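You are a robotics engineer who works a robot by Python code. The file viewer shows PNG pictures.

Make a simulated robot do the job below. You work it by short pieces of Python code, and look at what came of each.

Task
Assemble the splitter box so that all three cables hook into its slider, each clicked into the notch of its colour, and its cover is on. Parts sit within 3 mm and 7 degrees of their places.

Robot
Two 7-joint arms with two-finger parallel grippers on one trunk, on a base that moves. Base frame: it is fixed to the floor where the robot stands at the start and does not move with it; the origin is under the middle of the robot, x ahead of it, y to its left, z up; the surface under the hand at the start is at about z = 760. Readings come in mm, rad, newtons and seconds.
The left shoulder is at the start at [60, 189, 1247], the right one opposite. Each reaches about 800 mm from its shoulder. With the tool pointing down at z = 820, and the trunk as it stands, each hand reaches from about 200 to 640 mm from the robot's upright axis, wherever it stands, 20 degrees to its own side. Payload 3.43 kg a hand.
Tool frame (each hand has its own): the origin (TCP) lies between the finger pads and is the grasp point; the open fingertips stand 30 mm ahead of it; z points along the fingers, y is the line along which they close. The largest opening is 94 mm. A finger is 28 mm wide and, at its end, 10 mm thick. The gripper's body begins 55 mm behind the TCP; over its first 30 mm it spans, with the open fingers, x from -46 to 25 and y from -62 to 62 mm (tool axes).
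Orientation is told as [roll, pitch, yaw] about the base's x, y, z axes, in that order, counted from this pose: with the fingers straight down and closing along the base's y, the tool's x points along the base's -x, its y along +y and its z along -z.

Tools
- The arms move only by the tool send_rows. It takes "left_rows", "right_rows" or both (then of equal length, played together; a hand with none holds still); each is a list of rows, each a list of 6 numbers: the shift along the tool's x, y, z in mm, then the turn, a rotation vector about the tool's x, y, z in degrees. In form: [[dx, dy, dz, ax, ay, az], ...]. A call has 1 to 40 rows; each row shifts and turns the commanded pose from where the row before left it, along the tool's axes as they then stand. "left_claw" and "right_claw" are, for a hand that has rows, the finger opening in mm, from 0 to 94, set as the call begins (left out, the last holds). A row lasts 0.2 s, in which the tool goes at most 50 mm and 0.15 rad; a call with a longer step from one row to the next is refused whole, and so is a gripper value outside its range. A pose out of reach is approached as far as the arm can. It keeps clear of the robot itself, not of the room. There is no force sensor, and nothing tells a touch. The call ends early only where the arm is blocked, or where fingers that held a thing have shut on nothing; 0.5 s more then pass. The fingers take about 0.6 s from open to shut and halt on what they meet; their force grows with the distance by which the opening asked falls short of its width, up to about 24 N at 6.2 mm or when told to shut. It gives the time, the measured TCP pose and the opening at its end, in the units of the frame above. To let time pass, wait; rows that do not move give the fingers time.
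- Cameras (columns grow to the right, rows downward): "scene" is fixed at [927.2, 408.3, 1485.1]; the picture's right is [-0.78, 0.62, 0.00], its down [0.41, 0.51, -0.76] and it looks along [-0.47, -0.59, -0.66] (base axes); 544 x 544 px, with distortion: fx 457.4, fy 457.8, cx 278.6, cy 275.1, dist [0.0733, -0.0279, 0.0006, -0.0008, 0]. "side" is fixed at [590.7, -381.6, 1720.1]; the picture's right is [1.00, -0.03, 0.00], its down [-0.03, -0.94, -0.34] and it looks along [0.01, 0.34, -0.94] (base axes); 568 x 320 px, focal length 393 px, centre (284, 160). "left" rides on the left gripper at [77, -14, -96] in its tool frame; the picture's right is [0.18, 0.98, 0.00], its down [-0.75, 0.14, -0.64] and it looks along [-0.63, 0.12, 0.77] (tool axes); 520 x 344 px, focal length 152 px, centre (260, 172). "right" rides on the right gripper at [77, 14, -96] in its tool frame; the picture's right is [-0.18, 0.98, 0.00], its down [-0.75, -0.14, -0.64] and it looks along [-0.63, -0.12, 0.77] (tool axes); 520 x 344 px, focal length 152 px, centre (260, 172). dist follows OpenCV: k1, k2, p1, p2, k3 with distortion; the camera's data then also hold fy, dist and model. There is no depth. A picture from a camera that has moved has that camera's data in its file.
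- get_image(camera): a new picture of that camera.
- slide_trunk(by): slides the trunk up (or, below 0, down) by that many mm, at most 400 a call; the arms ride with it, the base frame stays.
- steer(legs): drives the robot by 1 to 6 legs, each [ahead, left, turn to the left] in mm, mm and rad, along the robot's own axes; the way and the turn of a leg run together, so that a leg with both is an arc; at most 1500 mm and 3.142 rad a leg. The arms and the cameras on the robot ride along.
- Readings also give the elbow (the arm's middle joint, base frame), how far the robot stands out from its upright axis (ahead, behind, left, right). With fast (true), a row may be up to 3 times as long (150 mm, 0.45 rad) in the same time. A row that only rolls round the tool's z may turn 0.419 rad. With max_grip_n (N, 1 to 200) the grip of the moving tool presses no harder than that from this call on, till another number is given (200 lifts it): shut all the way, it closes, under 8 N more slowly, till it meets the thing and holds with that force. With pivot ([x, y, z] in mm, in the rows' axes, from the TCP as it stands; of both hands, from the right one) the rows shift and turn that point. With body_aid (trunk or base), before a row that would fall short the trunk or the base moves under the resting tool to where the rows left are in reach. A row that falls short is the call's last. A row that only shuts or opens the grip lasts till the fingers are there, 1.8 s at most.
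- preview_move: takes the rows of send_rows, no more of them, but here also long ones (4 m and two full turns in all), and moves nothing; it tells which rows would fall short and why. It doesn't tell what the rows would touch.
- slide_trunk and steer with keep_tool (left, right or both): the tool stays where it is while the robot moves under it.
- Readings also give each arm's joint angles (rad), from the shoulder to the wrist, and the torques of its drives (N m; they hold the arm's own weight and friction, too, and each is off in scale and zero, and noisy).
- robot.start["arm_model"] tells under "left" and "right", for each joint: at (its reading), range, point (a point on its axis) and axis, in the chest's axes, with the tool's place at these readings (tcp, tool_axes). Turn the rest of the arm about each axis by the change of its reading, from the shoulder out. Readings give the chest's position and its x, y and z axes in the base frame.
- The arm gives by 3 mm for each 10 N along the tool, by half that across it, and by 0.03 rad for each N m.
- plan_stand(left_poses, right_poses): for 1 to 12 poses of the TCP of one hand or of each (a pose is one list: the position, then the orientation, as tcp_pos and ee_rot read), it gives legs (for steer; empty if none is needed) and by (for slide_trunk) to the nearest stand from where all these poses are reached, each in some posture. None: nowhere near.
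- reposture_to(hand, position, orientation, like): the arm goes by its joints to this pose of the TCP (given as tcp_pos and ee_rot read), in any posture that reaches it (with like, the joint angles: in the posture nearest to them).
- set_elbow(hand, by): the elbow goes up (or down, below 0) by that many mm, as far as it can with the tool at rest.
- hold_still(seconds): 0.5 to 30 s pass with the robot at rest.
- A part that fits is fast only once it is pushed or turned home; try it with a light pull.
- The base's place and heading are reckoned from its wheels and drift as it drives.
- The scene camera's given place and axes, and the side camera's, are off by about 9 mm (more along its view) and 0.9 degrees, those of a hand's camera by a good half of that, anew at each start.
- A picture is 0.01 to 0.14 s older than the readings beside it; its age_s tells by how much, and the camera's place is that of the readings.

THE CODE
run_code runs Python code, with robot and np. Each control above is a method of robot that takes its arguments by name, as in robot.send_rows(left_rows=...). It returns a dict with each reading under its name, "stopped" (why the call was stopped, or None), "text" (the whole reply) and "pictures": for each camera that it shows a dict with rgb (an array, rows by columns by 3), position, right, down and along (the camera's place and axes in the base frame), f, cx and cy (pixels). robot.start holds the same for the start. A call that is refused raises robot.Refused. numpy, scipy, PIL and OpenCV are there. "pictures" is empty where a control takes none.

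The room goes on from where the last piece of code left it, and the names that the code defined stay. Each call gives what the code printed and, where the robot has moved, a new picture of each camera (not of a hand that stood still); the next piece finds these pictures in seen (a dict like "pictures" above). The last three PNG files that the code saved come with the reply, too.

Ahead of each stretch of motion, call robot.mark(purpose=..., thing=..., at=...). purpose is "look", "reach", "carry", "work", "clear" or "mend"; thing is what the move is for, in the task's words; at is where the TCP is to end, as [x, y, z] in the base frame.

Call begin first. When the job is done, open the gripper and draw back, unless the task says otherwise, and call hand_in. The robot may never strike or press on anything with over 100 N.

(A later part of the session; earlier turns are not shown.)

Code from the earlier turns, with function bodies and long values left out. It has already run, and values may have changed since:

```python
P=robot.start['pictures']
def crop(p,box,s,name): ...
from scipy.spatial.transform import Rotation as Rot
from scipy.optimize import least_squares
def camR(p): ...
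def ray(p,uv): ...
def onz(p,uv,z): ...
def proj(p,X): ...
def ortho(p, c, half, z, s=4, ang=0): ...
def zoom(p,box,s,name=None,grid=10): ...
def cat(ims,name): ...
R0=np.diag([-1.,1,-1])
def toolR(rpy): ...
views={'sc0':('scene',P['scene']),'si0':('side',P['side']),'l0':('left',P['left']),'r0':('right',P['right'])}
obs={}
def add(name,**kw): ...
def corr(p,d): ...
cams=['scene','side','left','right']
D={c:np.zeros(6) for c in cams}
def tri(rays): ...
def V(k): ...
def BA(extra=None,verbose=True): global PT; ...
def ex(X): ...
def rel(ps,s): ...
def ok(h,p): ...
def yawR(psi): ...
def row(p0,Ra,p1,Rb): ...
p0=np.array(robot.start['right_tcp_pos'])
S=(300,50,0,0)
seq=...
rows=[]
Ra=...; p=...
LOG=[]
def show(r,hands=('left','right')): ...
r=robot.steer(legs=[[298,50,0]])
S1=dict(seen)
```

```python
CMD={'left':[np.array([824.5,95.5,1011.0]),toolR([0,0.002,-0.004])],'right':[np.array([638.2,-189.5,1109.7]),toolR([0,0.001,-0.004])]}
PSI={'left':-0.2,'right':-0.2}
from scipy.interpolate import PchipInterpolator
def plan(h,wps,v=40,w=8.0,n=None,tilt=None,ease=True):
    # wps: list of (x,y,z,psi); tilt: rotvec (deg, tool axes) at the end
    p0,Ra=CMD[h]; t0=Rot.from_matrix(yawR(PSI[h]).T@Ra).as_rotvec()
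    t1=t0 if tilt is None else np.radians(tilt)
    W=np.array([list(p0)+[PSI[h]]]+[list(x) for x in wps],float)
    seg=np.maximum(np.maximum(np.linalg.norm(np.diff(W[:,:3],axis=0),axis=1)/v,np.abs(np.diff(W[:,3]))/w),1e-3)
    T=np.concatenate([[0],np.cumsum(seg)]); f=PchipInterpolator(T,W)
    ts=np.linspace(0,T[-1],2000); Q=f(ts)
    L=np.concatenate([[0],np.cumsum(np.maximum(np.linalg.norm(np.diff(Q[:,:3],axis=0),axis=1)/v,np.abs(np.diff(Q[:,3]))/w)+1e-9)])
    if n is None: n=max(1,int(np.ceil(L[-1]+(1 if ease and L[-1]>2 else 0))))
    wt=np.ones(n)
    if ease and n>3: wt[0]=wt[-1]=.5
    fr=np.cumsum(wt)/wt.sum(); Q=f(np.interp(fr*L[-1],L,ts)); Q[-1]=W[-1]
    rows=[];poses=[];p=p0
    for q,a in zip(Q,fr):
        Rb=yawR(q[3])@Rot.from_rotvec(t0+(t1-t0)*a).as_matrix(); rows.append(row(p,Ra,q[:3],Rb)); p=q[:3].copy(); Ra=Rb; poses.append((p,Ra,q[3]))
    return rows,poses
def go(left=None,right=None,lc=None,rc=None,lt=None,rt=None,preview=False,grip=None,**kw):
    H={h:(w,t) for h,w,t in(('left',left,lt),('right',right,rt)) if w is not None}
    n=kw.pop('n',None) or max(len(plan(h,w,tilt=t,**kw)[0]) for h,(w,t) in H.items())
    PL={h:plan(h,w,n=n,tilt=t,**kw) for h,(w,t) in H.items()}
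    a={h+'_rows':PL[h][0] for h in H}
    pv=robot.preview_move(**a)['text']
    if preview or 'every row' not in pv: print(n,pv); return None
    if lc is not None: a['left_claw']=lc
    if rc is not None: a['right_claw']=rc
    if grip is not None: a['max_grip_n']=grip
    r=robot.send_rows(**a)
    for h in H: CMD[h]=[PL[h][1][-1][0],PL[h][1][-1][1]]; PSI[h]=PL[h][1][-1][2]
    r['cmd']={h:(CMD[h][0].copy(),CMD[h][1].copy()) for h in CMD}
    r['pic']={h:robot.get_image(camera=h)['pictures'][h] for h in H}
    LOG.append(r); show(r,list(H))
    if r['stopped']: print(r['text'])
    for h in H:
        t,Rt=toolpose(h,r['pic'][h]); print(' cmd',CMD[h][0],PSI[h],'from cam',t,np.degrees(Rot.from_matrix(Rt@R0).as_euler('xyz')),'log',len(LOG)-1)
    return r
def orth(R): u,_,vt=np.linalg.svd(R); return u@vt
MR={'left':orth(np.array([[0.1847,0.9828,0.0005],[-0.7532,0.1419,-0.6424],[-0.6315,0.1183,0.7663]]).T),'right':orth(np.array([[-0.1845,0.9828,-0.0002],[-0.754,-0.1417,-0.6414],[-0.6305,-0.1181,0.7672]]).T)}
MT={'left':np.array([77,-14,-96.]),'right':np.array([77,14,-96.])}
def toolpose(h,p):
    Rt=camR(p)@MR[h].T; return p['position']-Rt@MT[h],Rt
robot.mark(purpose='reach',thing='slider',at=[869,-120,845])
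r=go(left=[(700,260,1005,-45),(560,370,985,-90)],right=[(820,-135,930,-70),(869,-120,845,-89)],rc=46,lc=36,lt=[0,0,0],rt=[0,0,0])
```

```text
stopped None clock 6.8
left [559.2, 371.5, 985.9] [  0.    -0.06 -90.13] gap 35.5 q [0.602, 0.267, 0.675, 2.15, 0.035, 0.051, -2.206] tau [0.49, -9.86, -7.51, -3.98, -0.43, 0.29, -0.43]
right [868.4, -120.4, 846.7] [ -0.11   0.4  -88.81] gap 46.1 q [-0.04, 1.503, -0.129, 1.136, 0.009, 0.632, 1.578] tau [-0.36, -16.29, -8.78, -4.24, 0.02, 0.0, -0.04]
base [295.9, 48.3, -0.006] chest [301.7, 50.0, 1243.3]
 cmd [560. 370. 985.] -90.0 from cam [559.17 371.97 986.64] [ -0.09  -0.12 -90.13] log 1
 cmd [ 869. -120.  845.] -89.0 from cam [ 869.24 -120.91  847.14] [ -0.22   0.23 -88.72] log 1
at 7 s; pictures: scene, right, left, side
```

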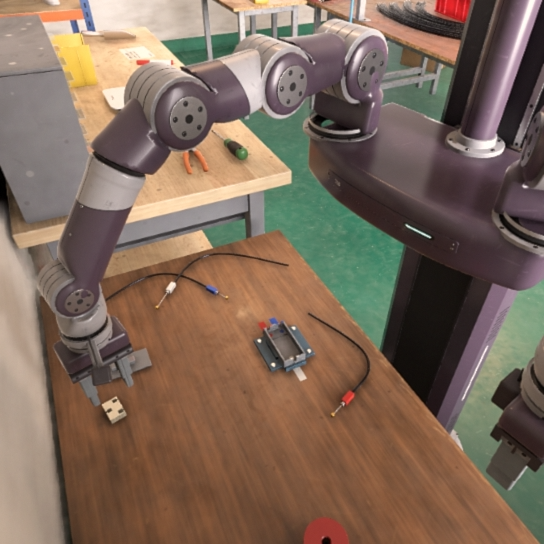

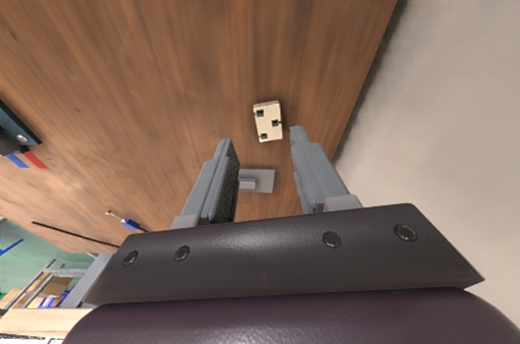

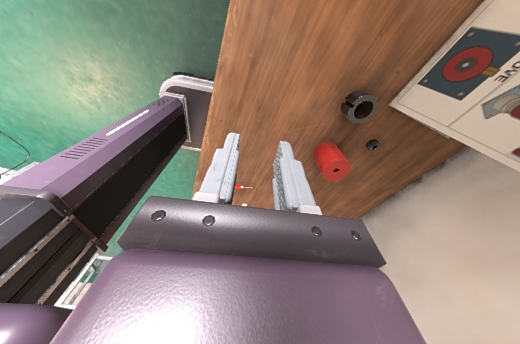

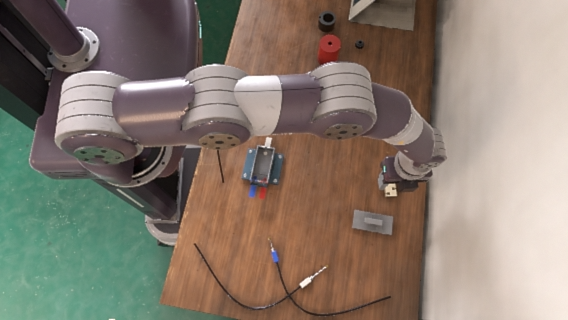

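```python
S2=dict(seen)
zoom(seen['right'],(210,90,310,170),14,'a.png',5)
cat([zoom(seen['right'],(0,110,60,180),10),zoom(seen['right'],(25,200,145,240),8)],'b.png')
zoom(seen['left'],(215,120,305,215),10,'c.png')
```

```text
at 7 s; pictures: a.png, b.png, c.png
```

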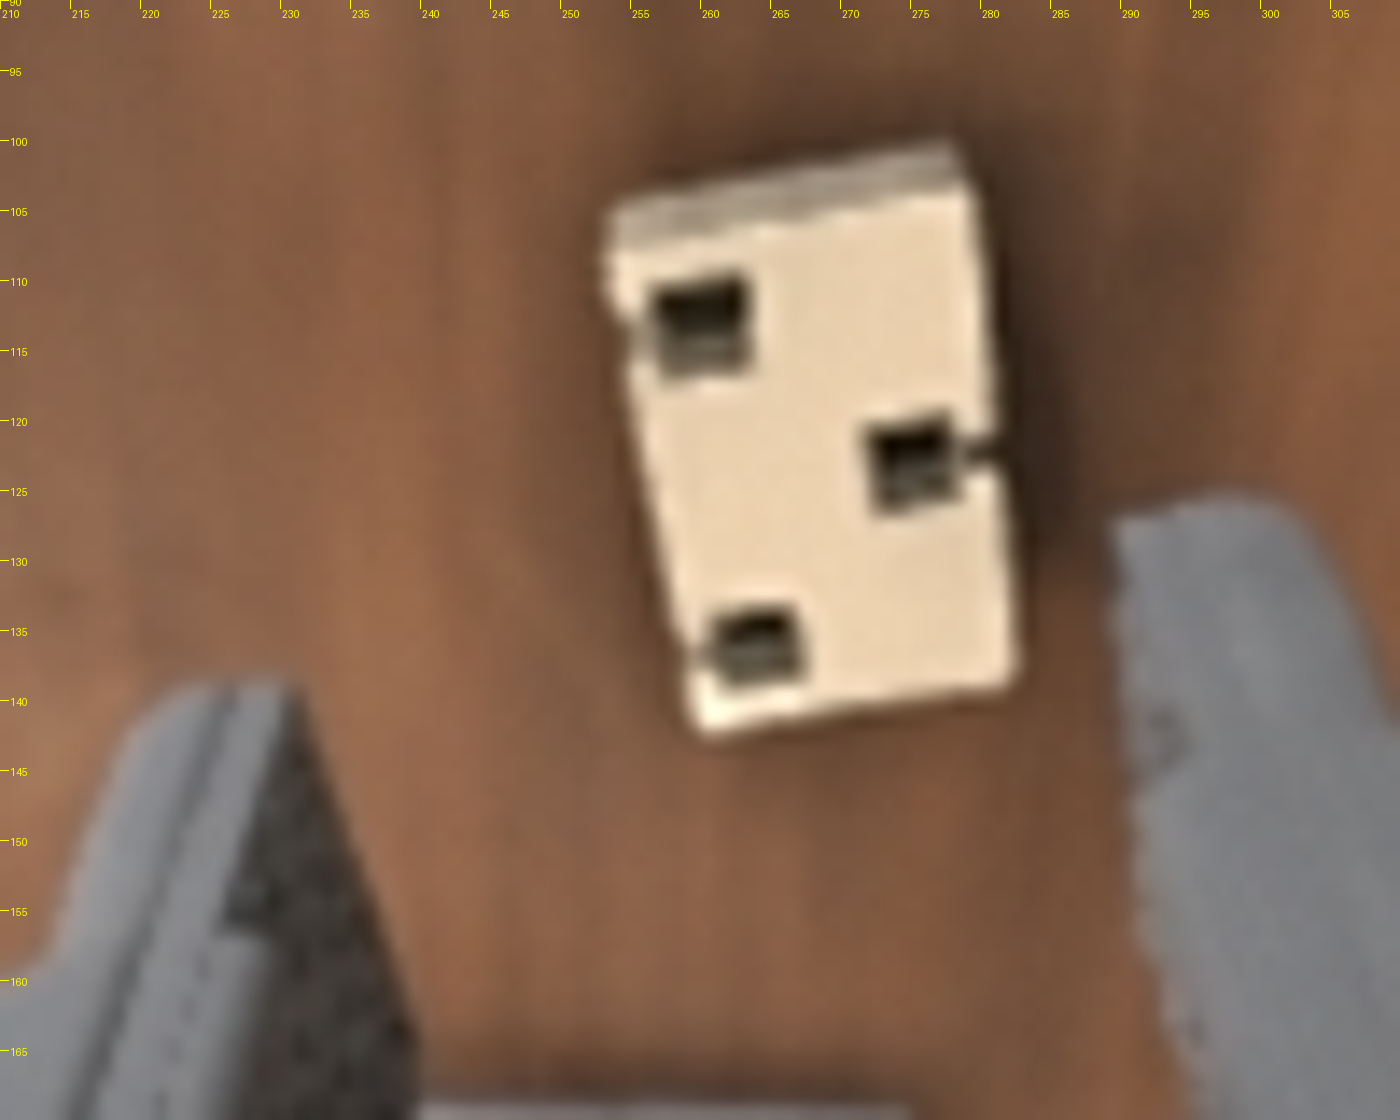

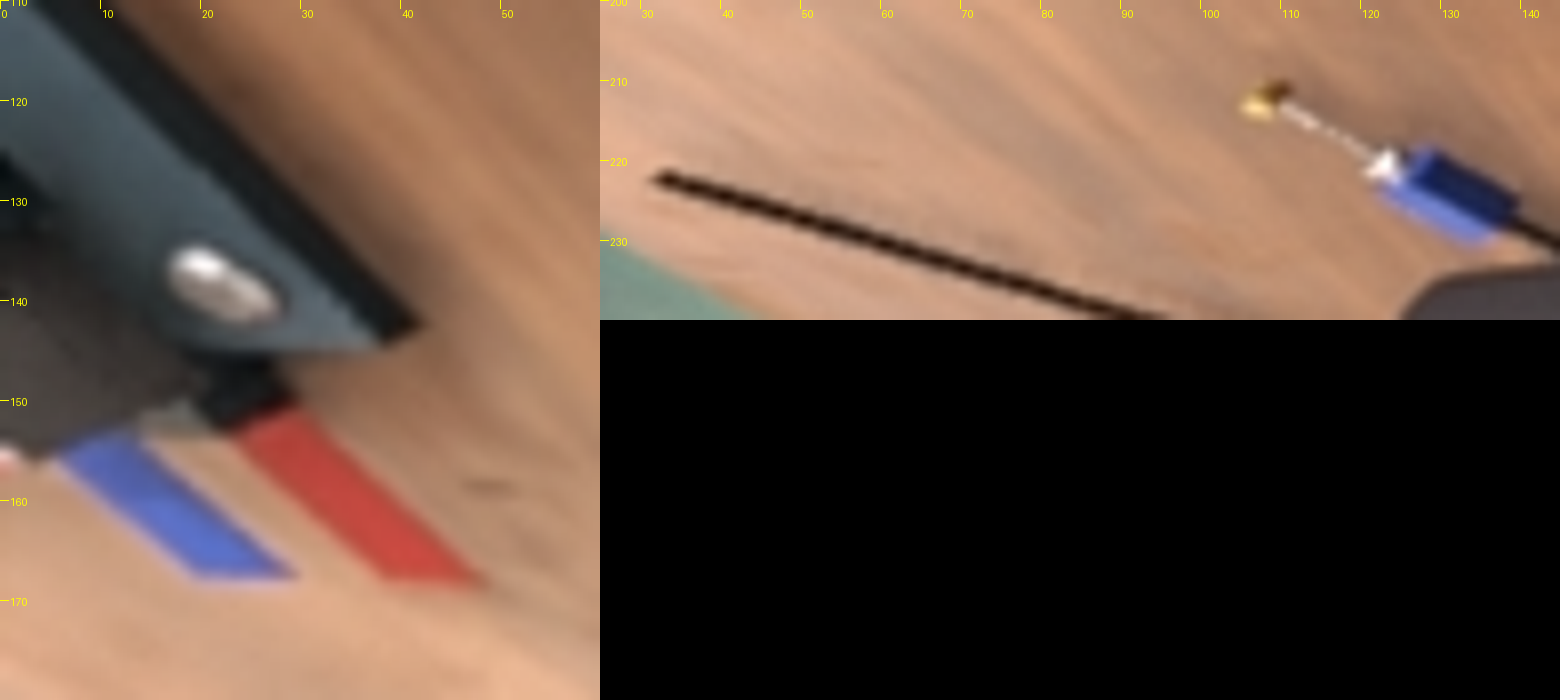

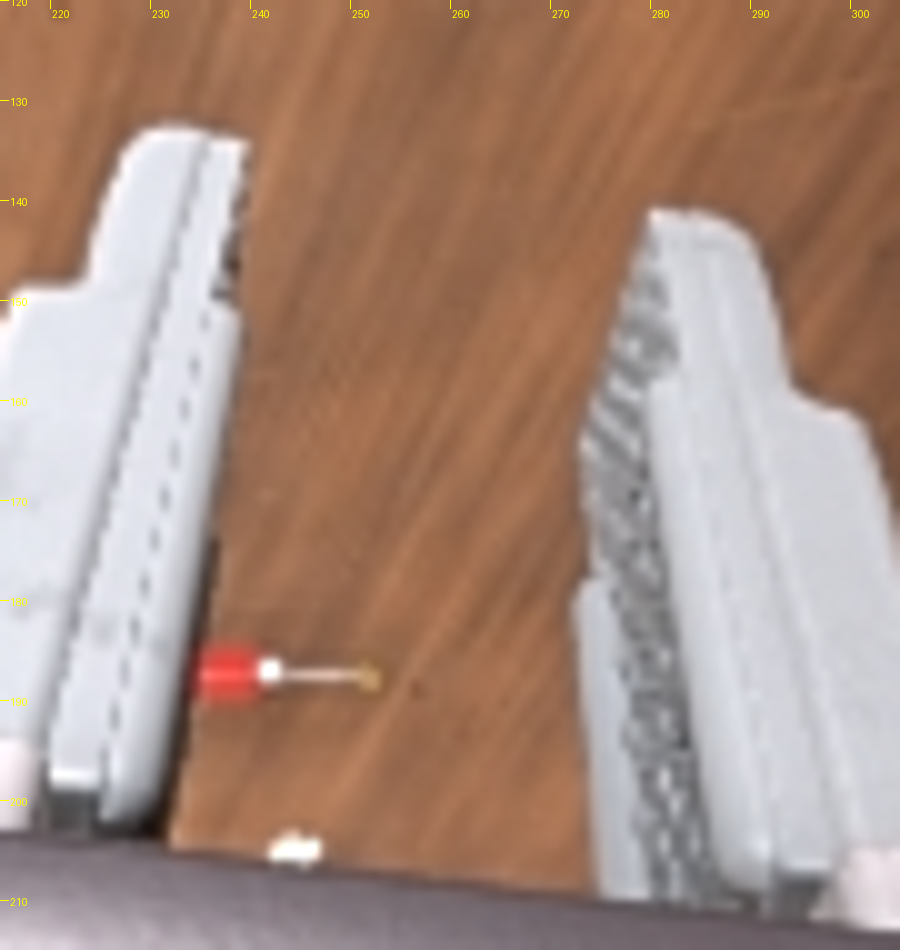

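```python
views.update(l1=('left',S1['left']),r1=('right',S1['right']),l2=('left',S2['left']),r2=('right',S2['right']))
add('B3',r1=(302.3,43.3),r2=(22.3,138.4)); add('B4',r1=(333.2,43.1))
add('db',r1=(306.6,7.2)); add('dr',r1=(304.0,25.9)); add('dw',r1=(340.6,17.4)); add('nr',r1=(412.3,12.6),l2=(251.9,187.6))
add('tw1',r1=(364.8,13.4)); add('tw2',r1=(361.7,23.8)); add('k3',r1=(346.4,33.0)); add('k4',r1=(297.0,32.3))
add('nb',r1=(234.7,49.7),r2=(108.2,212.3)); add('nw',r1=(225.6,116.1)); add('eb',r1=(220.0,160.8)); add('ew',r2=(32.0,222.0))
add('c1',r1=(261.0,132.1),l1=(74.0,21.0)); add('c2',r1=(276.7,132.7),l1=(106.8,35.3)); add('c3',r1=(274.3,159.0),l1=(116.0,93.3)); add('c4',r1=(260.7,158.9),l1=(90.2,83.6))
add('p1',r1=(291.0,155.7),l1=(143.9,95.9),r2=(263.9,136.1)); add('p2',r1=(298.9,154.2),l1=(157.8,98.4),r2=(260.2,113.3)); add('p3',r1=(295.3,159.0),l1=(153.0,104.4),r2=(275.1,123.0))
add('s1',r2=(252.7,108.3),sc0=(124.7,411.3),l1=(160.3,95.9)); add('s2',r2=(279.5,103.2),sc0=(110.5,420.2),l1=(163.0,110.0)); add('s3',r2=(282.7,138.9),sc0=(101.4,404.3),l1=(143.7,106.1)); add('s4',r2=(259.5,142.8),sc0=(116.3,395.8),l1=(139.6,92.0))
# finger points: hand, gap, side, front/rear, uv
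FP=[('left',93.9,-1,1,(206.8,128.5)),('left',93.9,-1,-1,(207.9,154.0)),('left',93.9,1,1,(310.6,145.8)),('left',93.9,1,-1,(299.8,169.5)),
('right',93.9,-1,1,(204.2,143.0)),('right',93.9,-1,-1,(216.5,168.2)),('right',93.9,1,1,(322.0,121.3)),('right',93.9,1,-1,(319.4,151.0)),
('right',46.1,-1,1,(231.0,138.3)),('right',46.1,-1,-1,(239.8,164.7)),('right',46.1,1,1,(289.2,127.0)),('left',35.5,-1,1,(239.9,134.1)),('left',35.5,1,1,(279.7,140.7)),('left',35.5,1,-1,(273.0,164.0))]
def toolcam(h,dd=None):
    q={'position':MT[h],'f':152.5,'cx':260.,'cy':172.}; q['right'],q['down'],q['along']=MR[h].T
    return corr(q,D[h] if dd is None else dd)
DV={}; G=np.array([0,0,0,14.,0])
def wcorr(p,e,piv):
    q=dict(p); Rw=Rot.from_rotvec(e[3:]).as_matrix(); q['position']=piv+Rw@(p['position']-piv)+e[:3]
    q['right'],q['down'],q['along']=(Rw@camR(p)).T; return q
def Vx(k,dc,dv,g):
    c,p=views[k]; q=corr(p,dc[c])
    if k in dv: q=wcorr(q,dv[k],q['position'])
    if k in('l0','r0'): q=wcorr(q,np.array([g[0],g[1],0,0,0,g[2]]),np.zeros(3))
    return q
def V(k): return Vx(k,D,DV,G)
SV=np.array([.5,.5,.5,.0015,.0015,.0015])
def BA(extra=None,verbose=True,only=None):
    global PT,G
    names=[n for n in obs if len(obs[n])>=2]; hv=[k for k in views if views[k][0] in('left','right')]
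    X0=[tri([ray(V(k),uv) for k,uv in obs[n].items()]) for n in names]
    x0=np.concatenate([np.concatenate([D[c] for c in cams]),G,np.concatenate([DV.get(k,np.zeros(6)) for k in hv]),np.ravel(X0)]); o=29+6*len(hv)
    NS={k:[n for n in names if k in obs[n]] for k in views}; UV={k:np.array([obs[n][k] for n in NS[k]]) for k in views}
    def f(x,det=False):
        dc={c:x[6*i:6*i+6] for i,c in enumerate(cams)}; g=x[24:29]; dv={k:x[29+6*i:35+6*i] for i,k in enumerate(hv)}; X=dict(zip(names,x[o:].reshape(-1,3)))
        r=[];dd={}
        for k in views:
            if NS[k]:
                e=proj(Vx(k,dc,dv,g),np.array([X[n] for n in NS[k]]))-UV[k]; r+=list(e.ravel()/0.35)
                if det:
                    for n,ee in zip(NS[k],e): dd[n,k]=ee
        tc={h:toolcam(h,dc[h]) for h in('left','right')}
        for h,gap,sd,fr,uv in FP:
            e=proj(tc[h],np.array([fr*g[3],sd*(gap/2+g[4]),30]))[0]-uv; r+=list(e/(.4 if fr>0 else 1.0)); dd['F',h,gap,sd,fr]=e
        for c in cams: r+=list(dc[c]/(np.array([6,6,10,.012,.012,.012])*(1 if c in('scene','side') else .7)))
        for k in hv: r+=list(dv[k]/SV)
        r+=list((g-[0,0,0,14,0])/[3,3,.005,.7,1.5])
        if extra: r+=list(extra(X))
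        return (dc,dv,g,X,dd) if det else np.array(r)
    sc=np.ones(len(x0))
    for i in list(range(0,24,6))+list(range(29,o,6)): sc[i+3:i+6]=.002
    sc[26]=.002
    s=least_squares(f,x0,x_scale=sc,loss='soft_l1',f_scale=2,max_nfev=30,ftol=1e-5)
    dc,dv,G,X,dd=f(s.x,True); D.update(dc); DV.update(dv); PT=X
    sd=np.sqrt(np.diag(np.linalg.inv(s.jac.T@s.jac)))
    if verbose:
        print('cost',s.cost,'G',G)
        for i,c in enumerate(cams): print(c,dc[c][:3],np.degrees(dc[c][3:]),'sd',sd[6*i:6*i+3],np.degrees(sd[6*i+3:6*i+6]))
        for k in hv: print(k,dv[k][:3],np.degrees(dv[k][3:]))
        for i,n in enumerate(names):
            if only is None or n in only: print(n,X[n],sd[o+3*i:o+3+3*i])
        for k,e in dd.items():
            if np.abs(e).max()>0.8: print('res',k,e)
def flat(X,ns,s=.2): return [(X[ns[0]][2]-X[k][2])/s for k in ns[1:]]
def ex(X):
    r=flat(X,['B1','B2','B3','B4'])+flat(X,['er','eb','ew'],.5)+[(X['er'][2]-2.5-X[k][2])/.7 for k in('tw1','tw2')]
    r+=flat(X,['c1','c2','c3','c4'])+flat(X,['k1','k2','k3','k4'])+flat(X,['p1','p2','p3','s1','s2','s3','s4'])+[(X['tw1'][2]-760)/5]
    return r
BA(ex)
for a,b in(('s1','s2'),('s2','s3'),('s3','s4'),('s4','s1'),('p1','p2')): e=PT[b]-PT[a]; print(a,b,np.linalg.norm(e),np.degrees(np.arctan2(e[1],e[0])))
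print(np.mean([PT[k] for k in('s1','s2','s3','s4')],0), toolcam('right')['position'],toolcam('left')['position'])
```

```text
cost 54.951416017802075 G [ 1.58 -1.06 -0.   13.78  0.73]
scene [-1.77  9.07  1.77] [-0.43 -0.15 -0.43] sd [2.73 2.87 1.74] [0.18 0.17 0.11]
side [ 3.42 -0.44 -3.29] [ 0.32  0.32 -0.04] sd [4.66 4.29 1.97] [0.25 0.26 0.14]
left [ 2.07 -0.11 -0.54] [-0.05 -0.12  0.04] sd [0.41 0.48 1.15] [0.16 0.13 0.13]
right [-1.73  0.29 16.73] [ 0.07 -0.25  0.52] sd [0.32 0.39 0.93] [0.12 0.1  0.11]
l0 [-0.08 -0.09  0.06] [-0.06 -0.01  0.02]
r0 [ 0.13  0.06 -0.04] [ 0.02 -0.01 -0.03]
l1 [-0.15  0.22 -0.01] [ 0.05  0.03 -0.02]
r1 [-0.1  -0.1   0.15] [-0.02  0.01  0.03]
l2 [ 0.16 -0.01  0.03] [-0.01 -0.03  0.03]
r2 [-0.01 -0.1  -0.15] [-0.01 -0.02 -0.01]
B1 [509.74 -72.96 766.7 ] [0.84 0.94 1.06]
B2 [523.39  -8.17 766.69] [0.84 0.93 1.08]
B3 [586.52 -89.39 766.72] [0.75 0.74 1.05]
B4 [599.89 -24.86 766.7 ] [0.72 0.81 1.08]
nb [ 568.97 -234.87  766.05] [0.81 0.84 1.21]
nw [ 703.36 -304.03  764.74] [0.83 0.93 1.45]
nr [583.09 122.92 766.18] [0.76 0.88 1.24]
er [454.21 -90.17 761.84] [0.88 0.97 1.18]
eb [ 847.28 -376.87  761.76] [0.95 1.03 1.26]
ew [ 387.55 -241.4   762.04] [1.12 1.09 1.23]
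dw [562.35 -15.35 768.85] [0.76 0.93 1.81]
dr [560.51 -86.07 768.38] [0.76 0.85 1.74]
db [535.18 -80.61 768.51] [0.81 0.88 1.5 ]
tw1 [565.9   35.1  759.37] [0.77 0.89 1.21]
c1 [ 771.94 -215.36  763.71] [0.7  0.83 1.26]
c2 [ 781.21 -170.26  763.73] [0.65 0.78 1.26]
c3 [ 875.44 -190.8   763.78] [0.7  0.87 1.27]
c4 [ 866.01 -236.15  763.7 ] [0.74 0.86 1.27]
p1 [ 868.66 -133.62  770.65] [0.58 0.71 1.28]
p2 [ 868.83 -107.54  770.62] [0.57 0.65 1.29]
p3 [ 883.17 -120.47  770.64] [0.59 0.69 1.29]
tw2 [580.31  31.99 759.43] [0.75 0.87 1.22]
k1 [522.33 -91.8  782.91] [0.83 0.94 1.18]
k2 [542.12   2.5  782.92] [0.83 0.92 1.19]
k3 [587.48  -7.16 782.98] [0.73 0.84 1.19]
k4 [ 567.61 -101.32  782.84] [0.74 0.85 1.19]
s1 [ 862.65 -101.44  770.66] [0.58 0.66 1.29]
s2 [ 889.57 -101.21  770.69] [0.59 0.67 1.29]
s3 [ 889.55 -140.55  770.66] [0.61 0.78 1.3 ]
s4 [ 862.4  -140.83  770.65] [0.59 0.78 1.29]
res ('s1', 'sc0') [0.81 0.09]
res ('c3', 'l1') [1.12 0.06]
res ('k4', 'r1') [ 0.8  -0.08]
res ('F', 'left', 93.9, 1, -1) [-0.01 -1.18]
s1 s2 26.92311106309429 0.5021830737955655
s2 s3 39.339249030962876 -90.021947328535
s3 s4 27.15143228611201 -179.39690566681298
s4 s1 39.3898057136572 89.64663515957254
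p1 p2 26.085834889344422 89.60880958835901
[ 876.04 -121.01  770.66] [ 66.55  10.28 -83.35] [ 77.8  -12.05 -96.34]
at 7 s; pictures: none, as the robot has not moved
```

```python
def rebase(h,p,rpy_deg):
    CMD[h]=[np.array(p,float),toolR(np.radians(rpy_deg))]; PSI[h]+= (rpy_deg[2]-PSI[h]+180)%360-180
rebase('right',[869.0,-120.7,846.7],[-0.12,0.2,-88.8])
robot.mark(purpose='reach',thing='slider',at=[876,-121,794])
r=go(right=[(875.5,-121,820,-89.8),(876,-121,793.7,-89.8)],rt=[0,0,0],v=15)
zoom(r['pic']['right'],(210,110,310,190),14,'a.png',5)
```

```text
stopped None clock 8.2
right [874.6, -120.3, 792.4] [  0.11  -0.11 -89.9 ] gap 46.1 q [-0.044, 1.712, -0.148, 0.892, -0.002, 0.682, 1.609] tau [-0.25, -17.06, -8.49, -4.02, -0.04, -0.09, -0.06]
base [296.0, 48.3, -0.006] chest [301.8, 50.0, 1243.3]
 cmd [ 876.  -121.   793.7] -89.8 from cam [ 873.81 -120.72  793.12] [  0.01  -0.16 -89.79] log 2
at 8 s; pictures: scene, right, side, a.png
```

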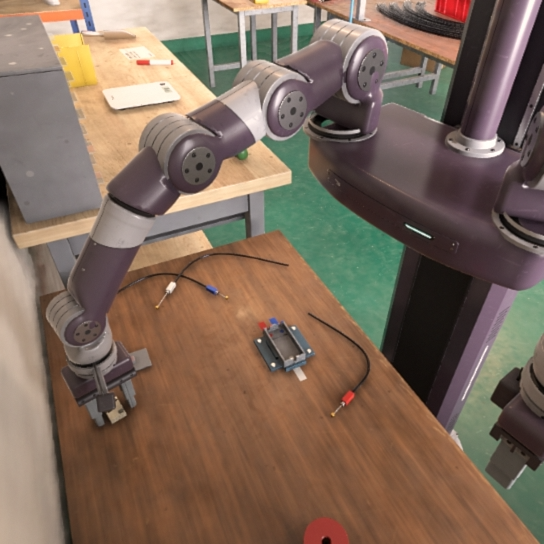

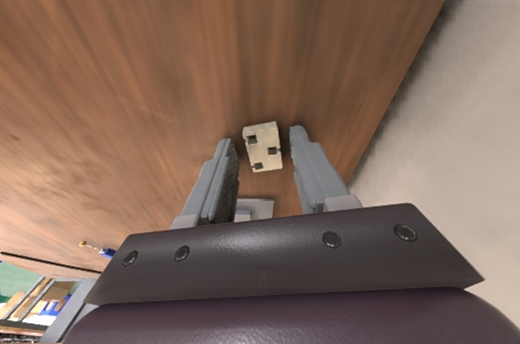

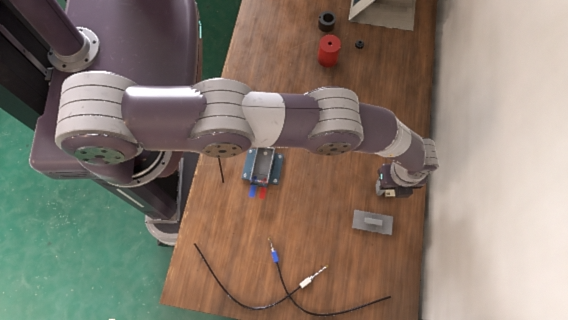

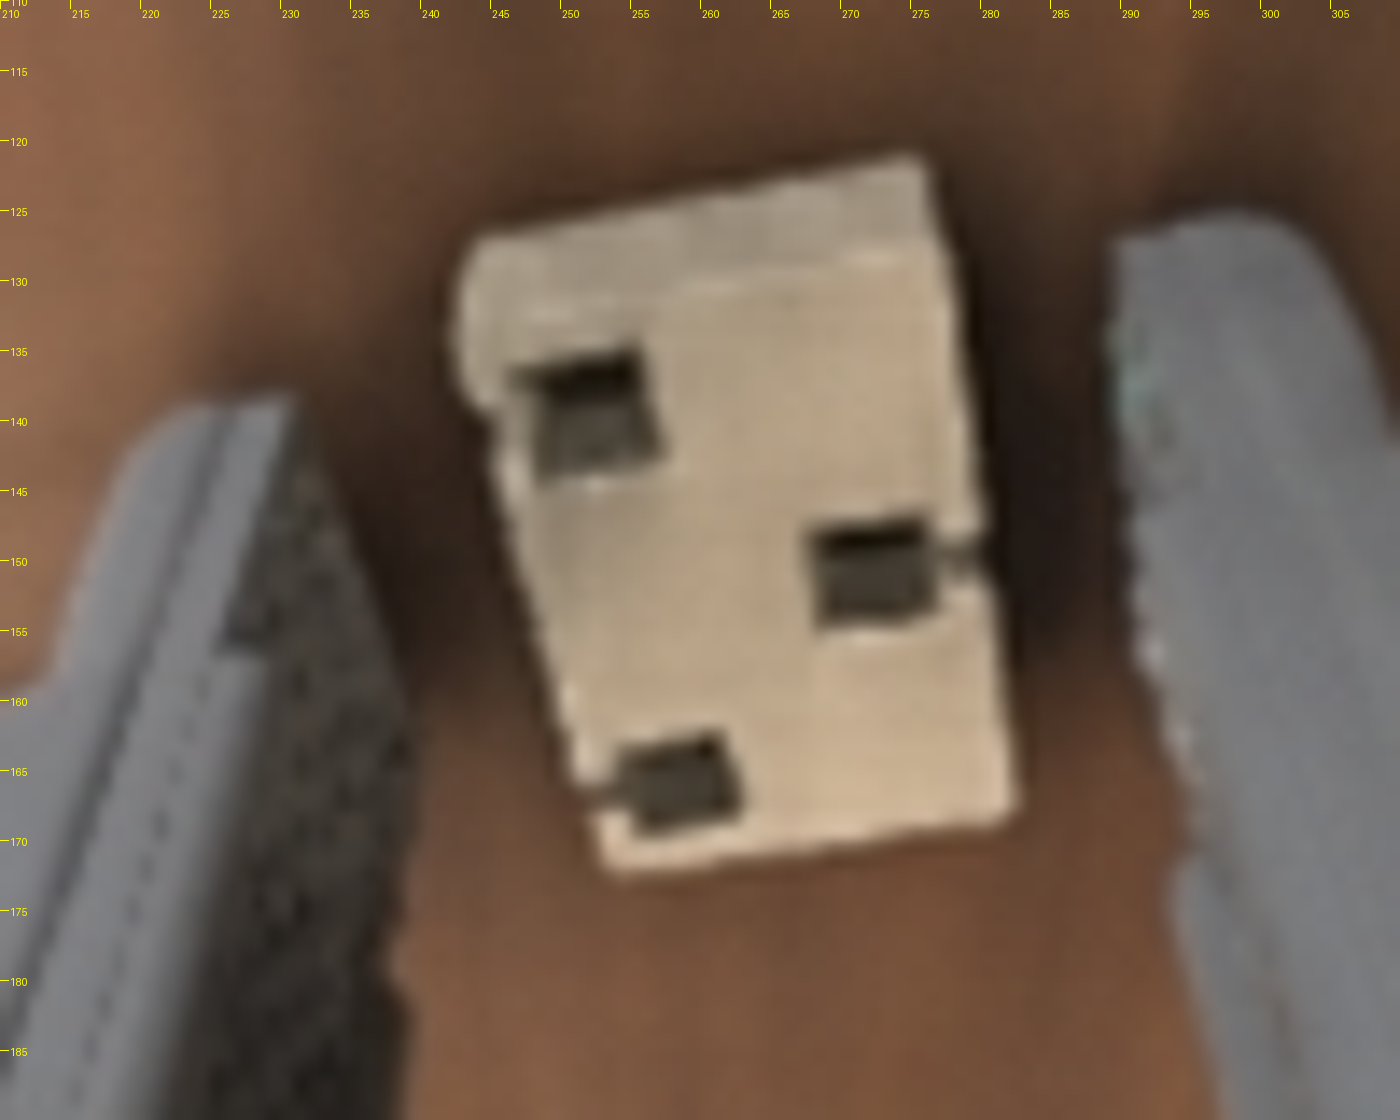

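```python
views['r3']=('right',LOG[2]['pic']['right'])
add('s1',r3=(241.6,133.2)); add('s2',r3=(277.6,127.6)); add('s3',r3=(282.8,168.7)); add('s4',r3=(253.0,172.8))
add('p1',r3=(258.4,166.0)); add('p2',r3=(251.9,139.6)); add('p3',r3=(272.3,150.8))
add('sb1',r3=(243.8,126.8),r2=(253.3,104.5)); add('sb2',r3=(276.0,120.8),r2=(278.3,99.7))
BA(ex,only=['s1','s2','s3','s4','p1','p2','p3','sb1','sb2','k1','k2','k3','k4','tw1'])
t,Rt=toolpose('right',views['r3'][1])
def intool(k,X):
    h=views[k][0]; q=V(k); tc=toolcam(h)
    return tc['position']+camR(tc)@camR(q).T@(np.array(X)-q['position'])
for k in ['s1','s2','s3','s4','p1','p2','p3']: print(k,intool('r3',PT[k]))
```

```text
cost 60.36678349412951 G [ 1.53 -0.93 -0.   13.82  0.81]
scene [-1.63  9.07  2.17] [-0.41 -0.13 -0.41] sd [2.72 2.85 1.7 ] [0.18 0.17 0.11]
side [ 3.37 -0.46 -3.06] [ 0.33  0.3  -0.01] sd [4.65 4.29 1.93] [0.24 0.26 0.14]
left [ 2.13 -0.02 -0.84] [-0.03 -0.14  0.07] sd [0.4  0.48 1.13] [0.16 0.13 0.13]
right [-1.69  0.38 16.42] [ 0.09 -0.27  0.52] sd [0.32 0.39 0.91] [0.12 0.1  0.11]
l0 [-0.09 -0.11  0.06] [-0.06 -0.01  0.03]
r0 [ 0.13  0.08 -0.03] [ 0.02 -0.01 -0.03]
l1 [-0.21  0.22 -0.05] [ 0.05  0.04 -0.03]
r1 [-0.15 -0.06  0.13] [-0.02  0.03  0.02]
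l2 [ 0.15 -0.04  0.05] [-0.02 -0.03  0.02]
r2 [-0.58 -0.3  -0.23] [-0.02  0.01 -0.03]
r3 [0.77 0.18 0.09] [ 0.01 -0.02  0.03]
tw1 [565.52  35.17 759.81] [0.75 0.87 1.13]
p1 [ 868.08 -133.6   770.99] [0.51 0.67 1.12]
p2 [ 868.25 -107.55  770.96] [0.5  0.6  1.13]
p3 [ 882.4  -120.48  771.  ] [0.51 0.64 1.13]
k1 [521.93 -91.65 783.31] [0.81 0.93 1.11]
k2 [541.75   2.6  783.33] [0.81 0.9  1.12]
k3 [587.08  -7.08 783.39] [0.71 0.83 1.12]
k4 [ 567.19 -101.19  783.25] [0.72 0.84 1.12]
s1 [ 861.95 -101.18  771.  ] [0.51 0.59 1.13]
s2 [ 888.85 -101.46  771.04] [0.51 0.61 1.13]
s3 [ 888.87 -140.61  771.01] [0.53 0.73 1.13]
s4 [ 861.76 -140.6   770.98] [0.52 0.73 1.13]
sb1 [ 862.23 -101.59  757.97] [0.72 1.26 3.41]
sb2 [ 888.6  -100.12  762.08] [0.55 1.35 3.67]
res ('s1', 'sc0') [0.9  0.18]
res ('c3', 'l1') [1.12 0.07]
res ('k4', 'r1') [ 0.81 -0.09]
res ('F', 'left', 93.9, 1, -1) [-0.01 -1.18]
s1 [ 19.47 -12.63  22.14]
s2 [19.08 14.27 22.12]
s3 [-20.07  14.12  22.25]
s4 [-19.94 -12.99  22.27]
p1 [-12.98  -6.64  22.24]
p2 [13.07 -6.36 22.2 ]
p3 [ 0.09  7.73 22.21]
at 8 s; pictures: none, as the robot has not moved
```

```python
def claw(h,gap,n=1,**kw):
    r=robot.send_rows(**{h+'_rows':[[0]*6]*n,h+'_claw':gap},**kw)
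    r['cmd']={k:(CMD[k][0].copy(),CMD[k][1].copy()) for k in CMD}; r['pic']={h:robot.get_image(camera=h)['pictures'][h]}; LOG.append(r); show(r,[h])
    t,Rt=toolpose(h,r['pic'][h]); print(' cmd',CMD[h][0],PSI[h],'from cam',t,np.degrees(Rot.from_matrix(Rt@R0).as_euler('xyz')),'log',len(LOG)-1)
    return r
r=claw('right',0)
if 20<r['right_finger_gap']<30:
    robot.mark(purpose='carry',thing='slider',at=[553,-58,802])
    r=go(right=[(872,-120.5,822,-89.8),(800,-106,848,-68),(592,-65,850,-11.9)])
zoom(LOG[3]['pic']['right'],(210,110,310,190),10,'a.png',5)
zoom(r['pic']['right'],(180,0,360,190),7,'b.png',10)
```

```text
stopped None clock 8.9
right [874.9, -120.3, 792.5] [  0.    -0.17 -90.07] gap 25.3 q [-0.044, 1.714, -0.148, 0.887, -0.003, 0.688, 1.616] tau [-0.4, -16.63, -8.56, -3.88, 0.02, -0.09, -0.05]
base [295.9, 48.3, -0.006] chest [301.7, 50.0, 1243.3]
 cmd [ 876.  -121.   793.7] -89.8 from cam [ 873.67 -120.15  793.51] [ -0.02  -0.23 -90.15] log 3
stopped None clock 11.9
right [591.5, -62.4, 851.6] [ -0.29  -0.06 -12.15] gap 25.3 q [-0.33, 0.991, 0.393, 2.072, 0.014, -0.316, 0.527] tau [0.2, -11.13, -4.15, 0.77, 0.01, -0.09, 0.0]
base [296.0, 48.3, -0.006] chest [300.8, 48.9, 1242.6]
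 cmd [592. -65. 850.] -11.9 from cam [591.21 -62.06 852.51] [ -0.32  -0.1  -12.08] log 4
at 12 s; pictures: scene, right, side, a.png, b.png
```

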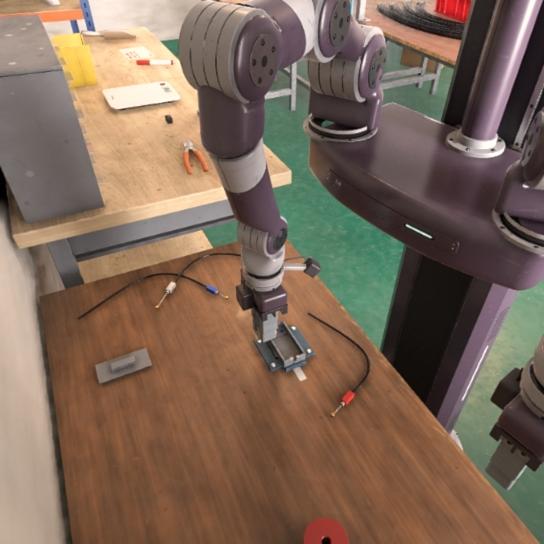

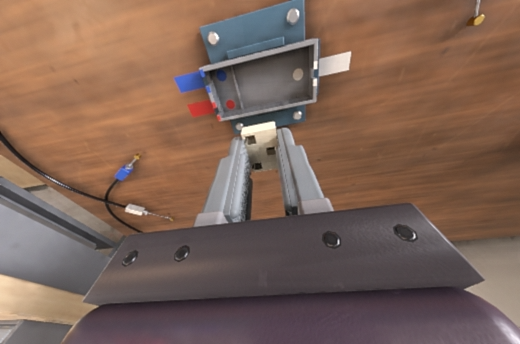

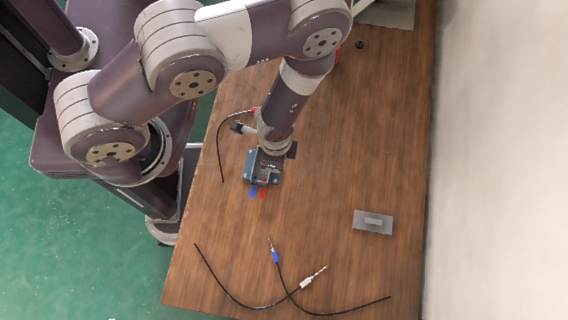

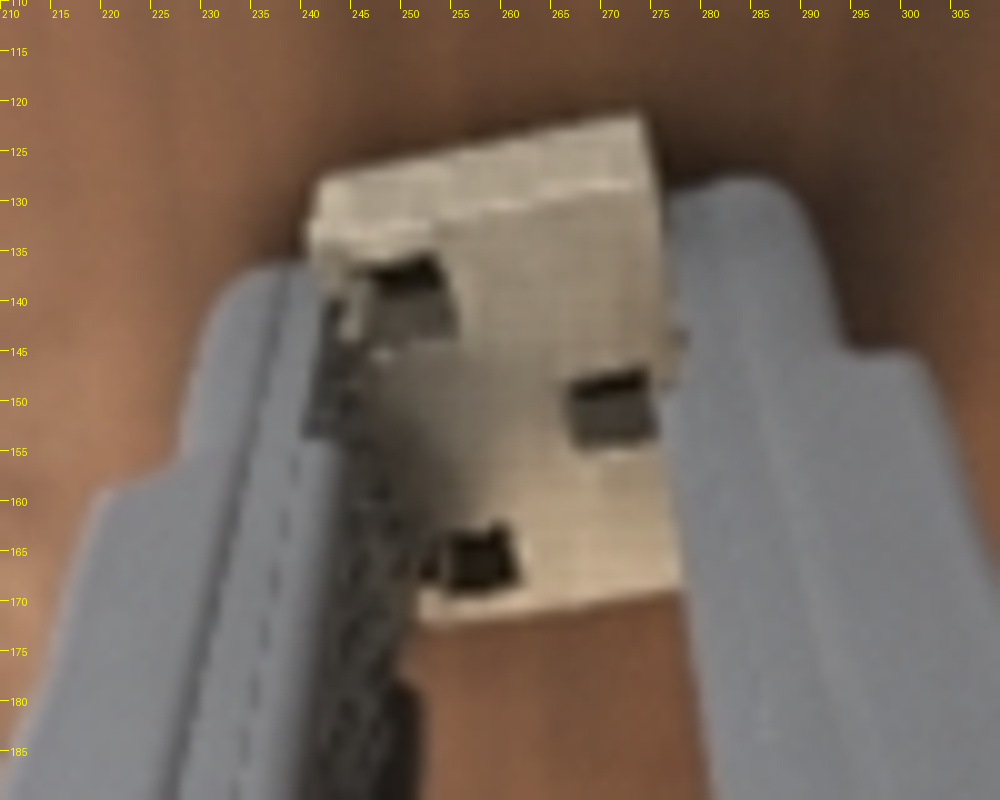

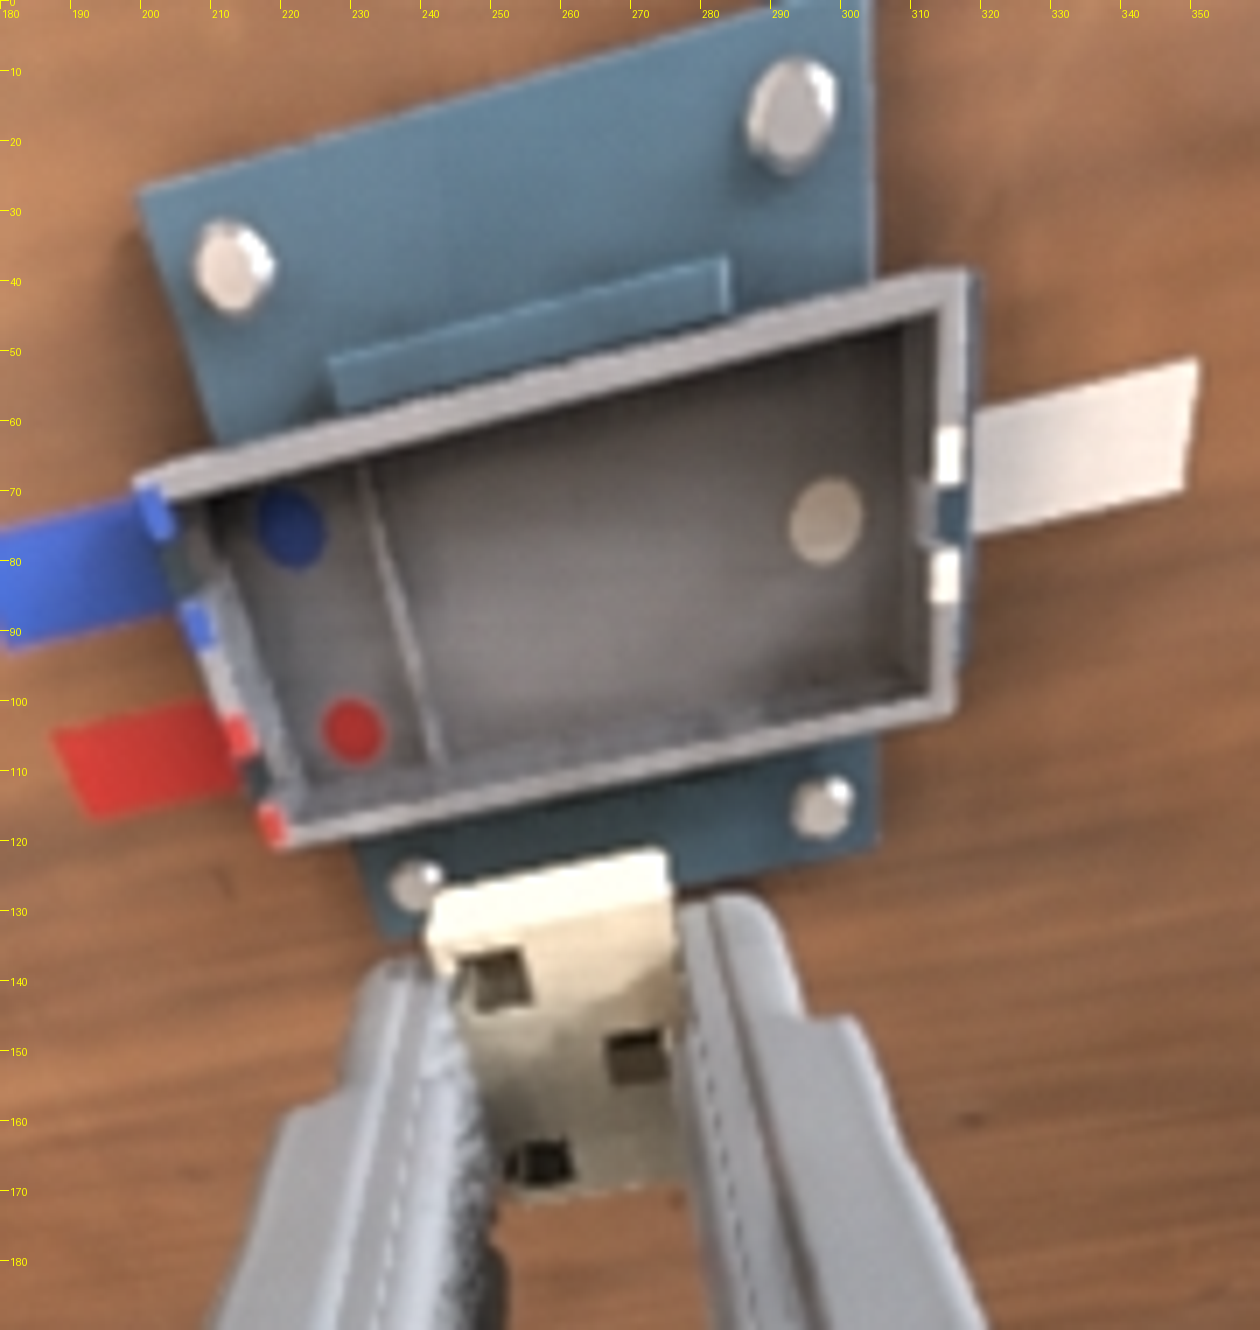

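```python
def avg(c,n=6):
    ps=[robot.get_image(camera=c)['pictures'][c] for i in range(n)]
    q=dict(ps[0]); q['rgb']=np.round(np.mean([p['rgb'] for p in ps],0)).astype(np.uint8); return q
views['r4']=('right',avg('right'))
p=views['r4'][1]
cat([zoom(p,(170,58,250,138),12,None,5),zoom(p,(285,32,357,125),11,None,5)],'a.png')
zoom(p,(85,145,180,235),12,'b.png',5)
```

```text
at 12 s; pictures: a.png, b.png
```

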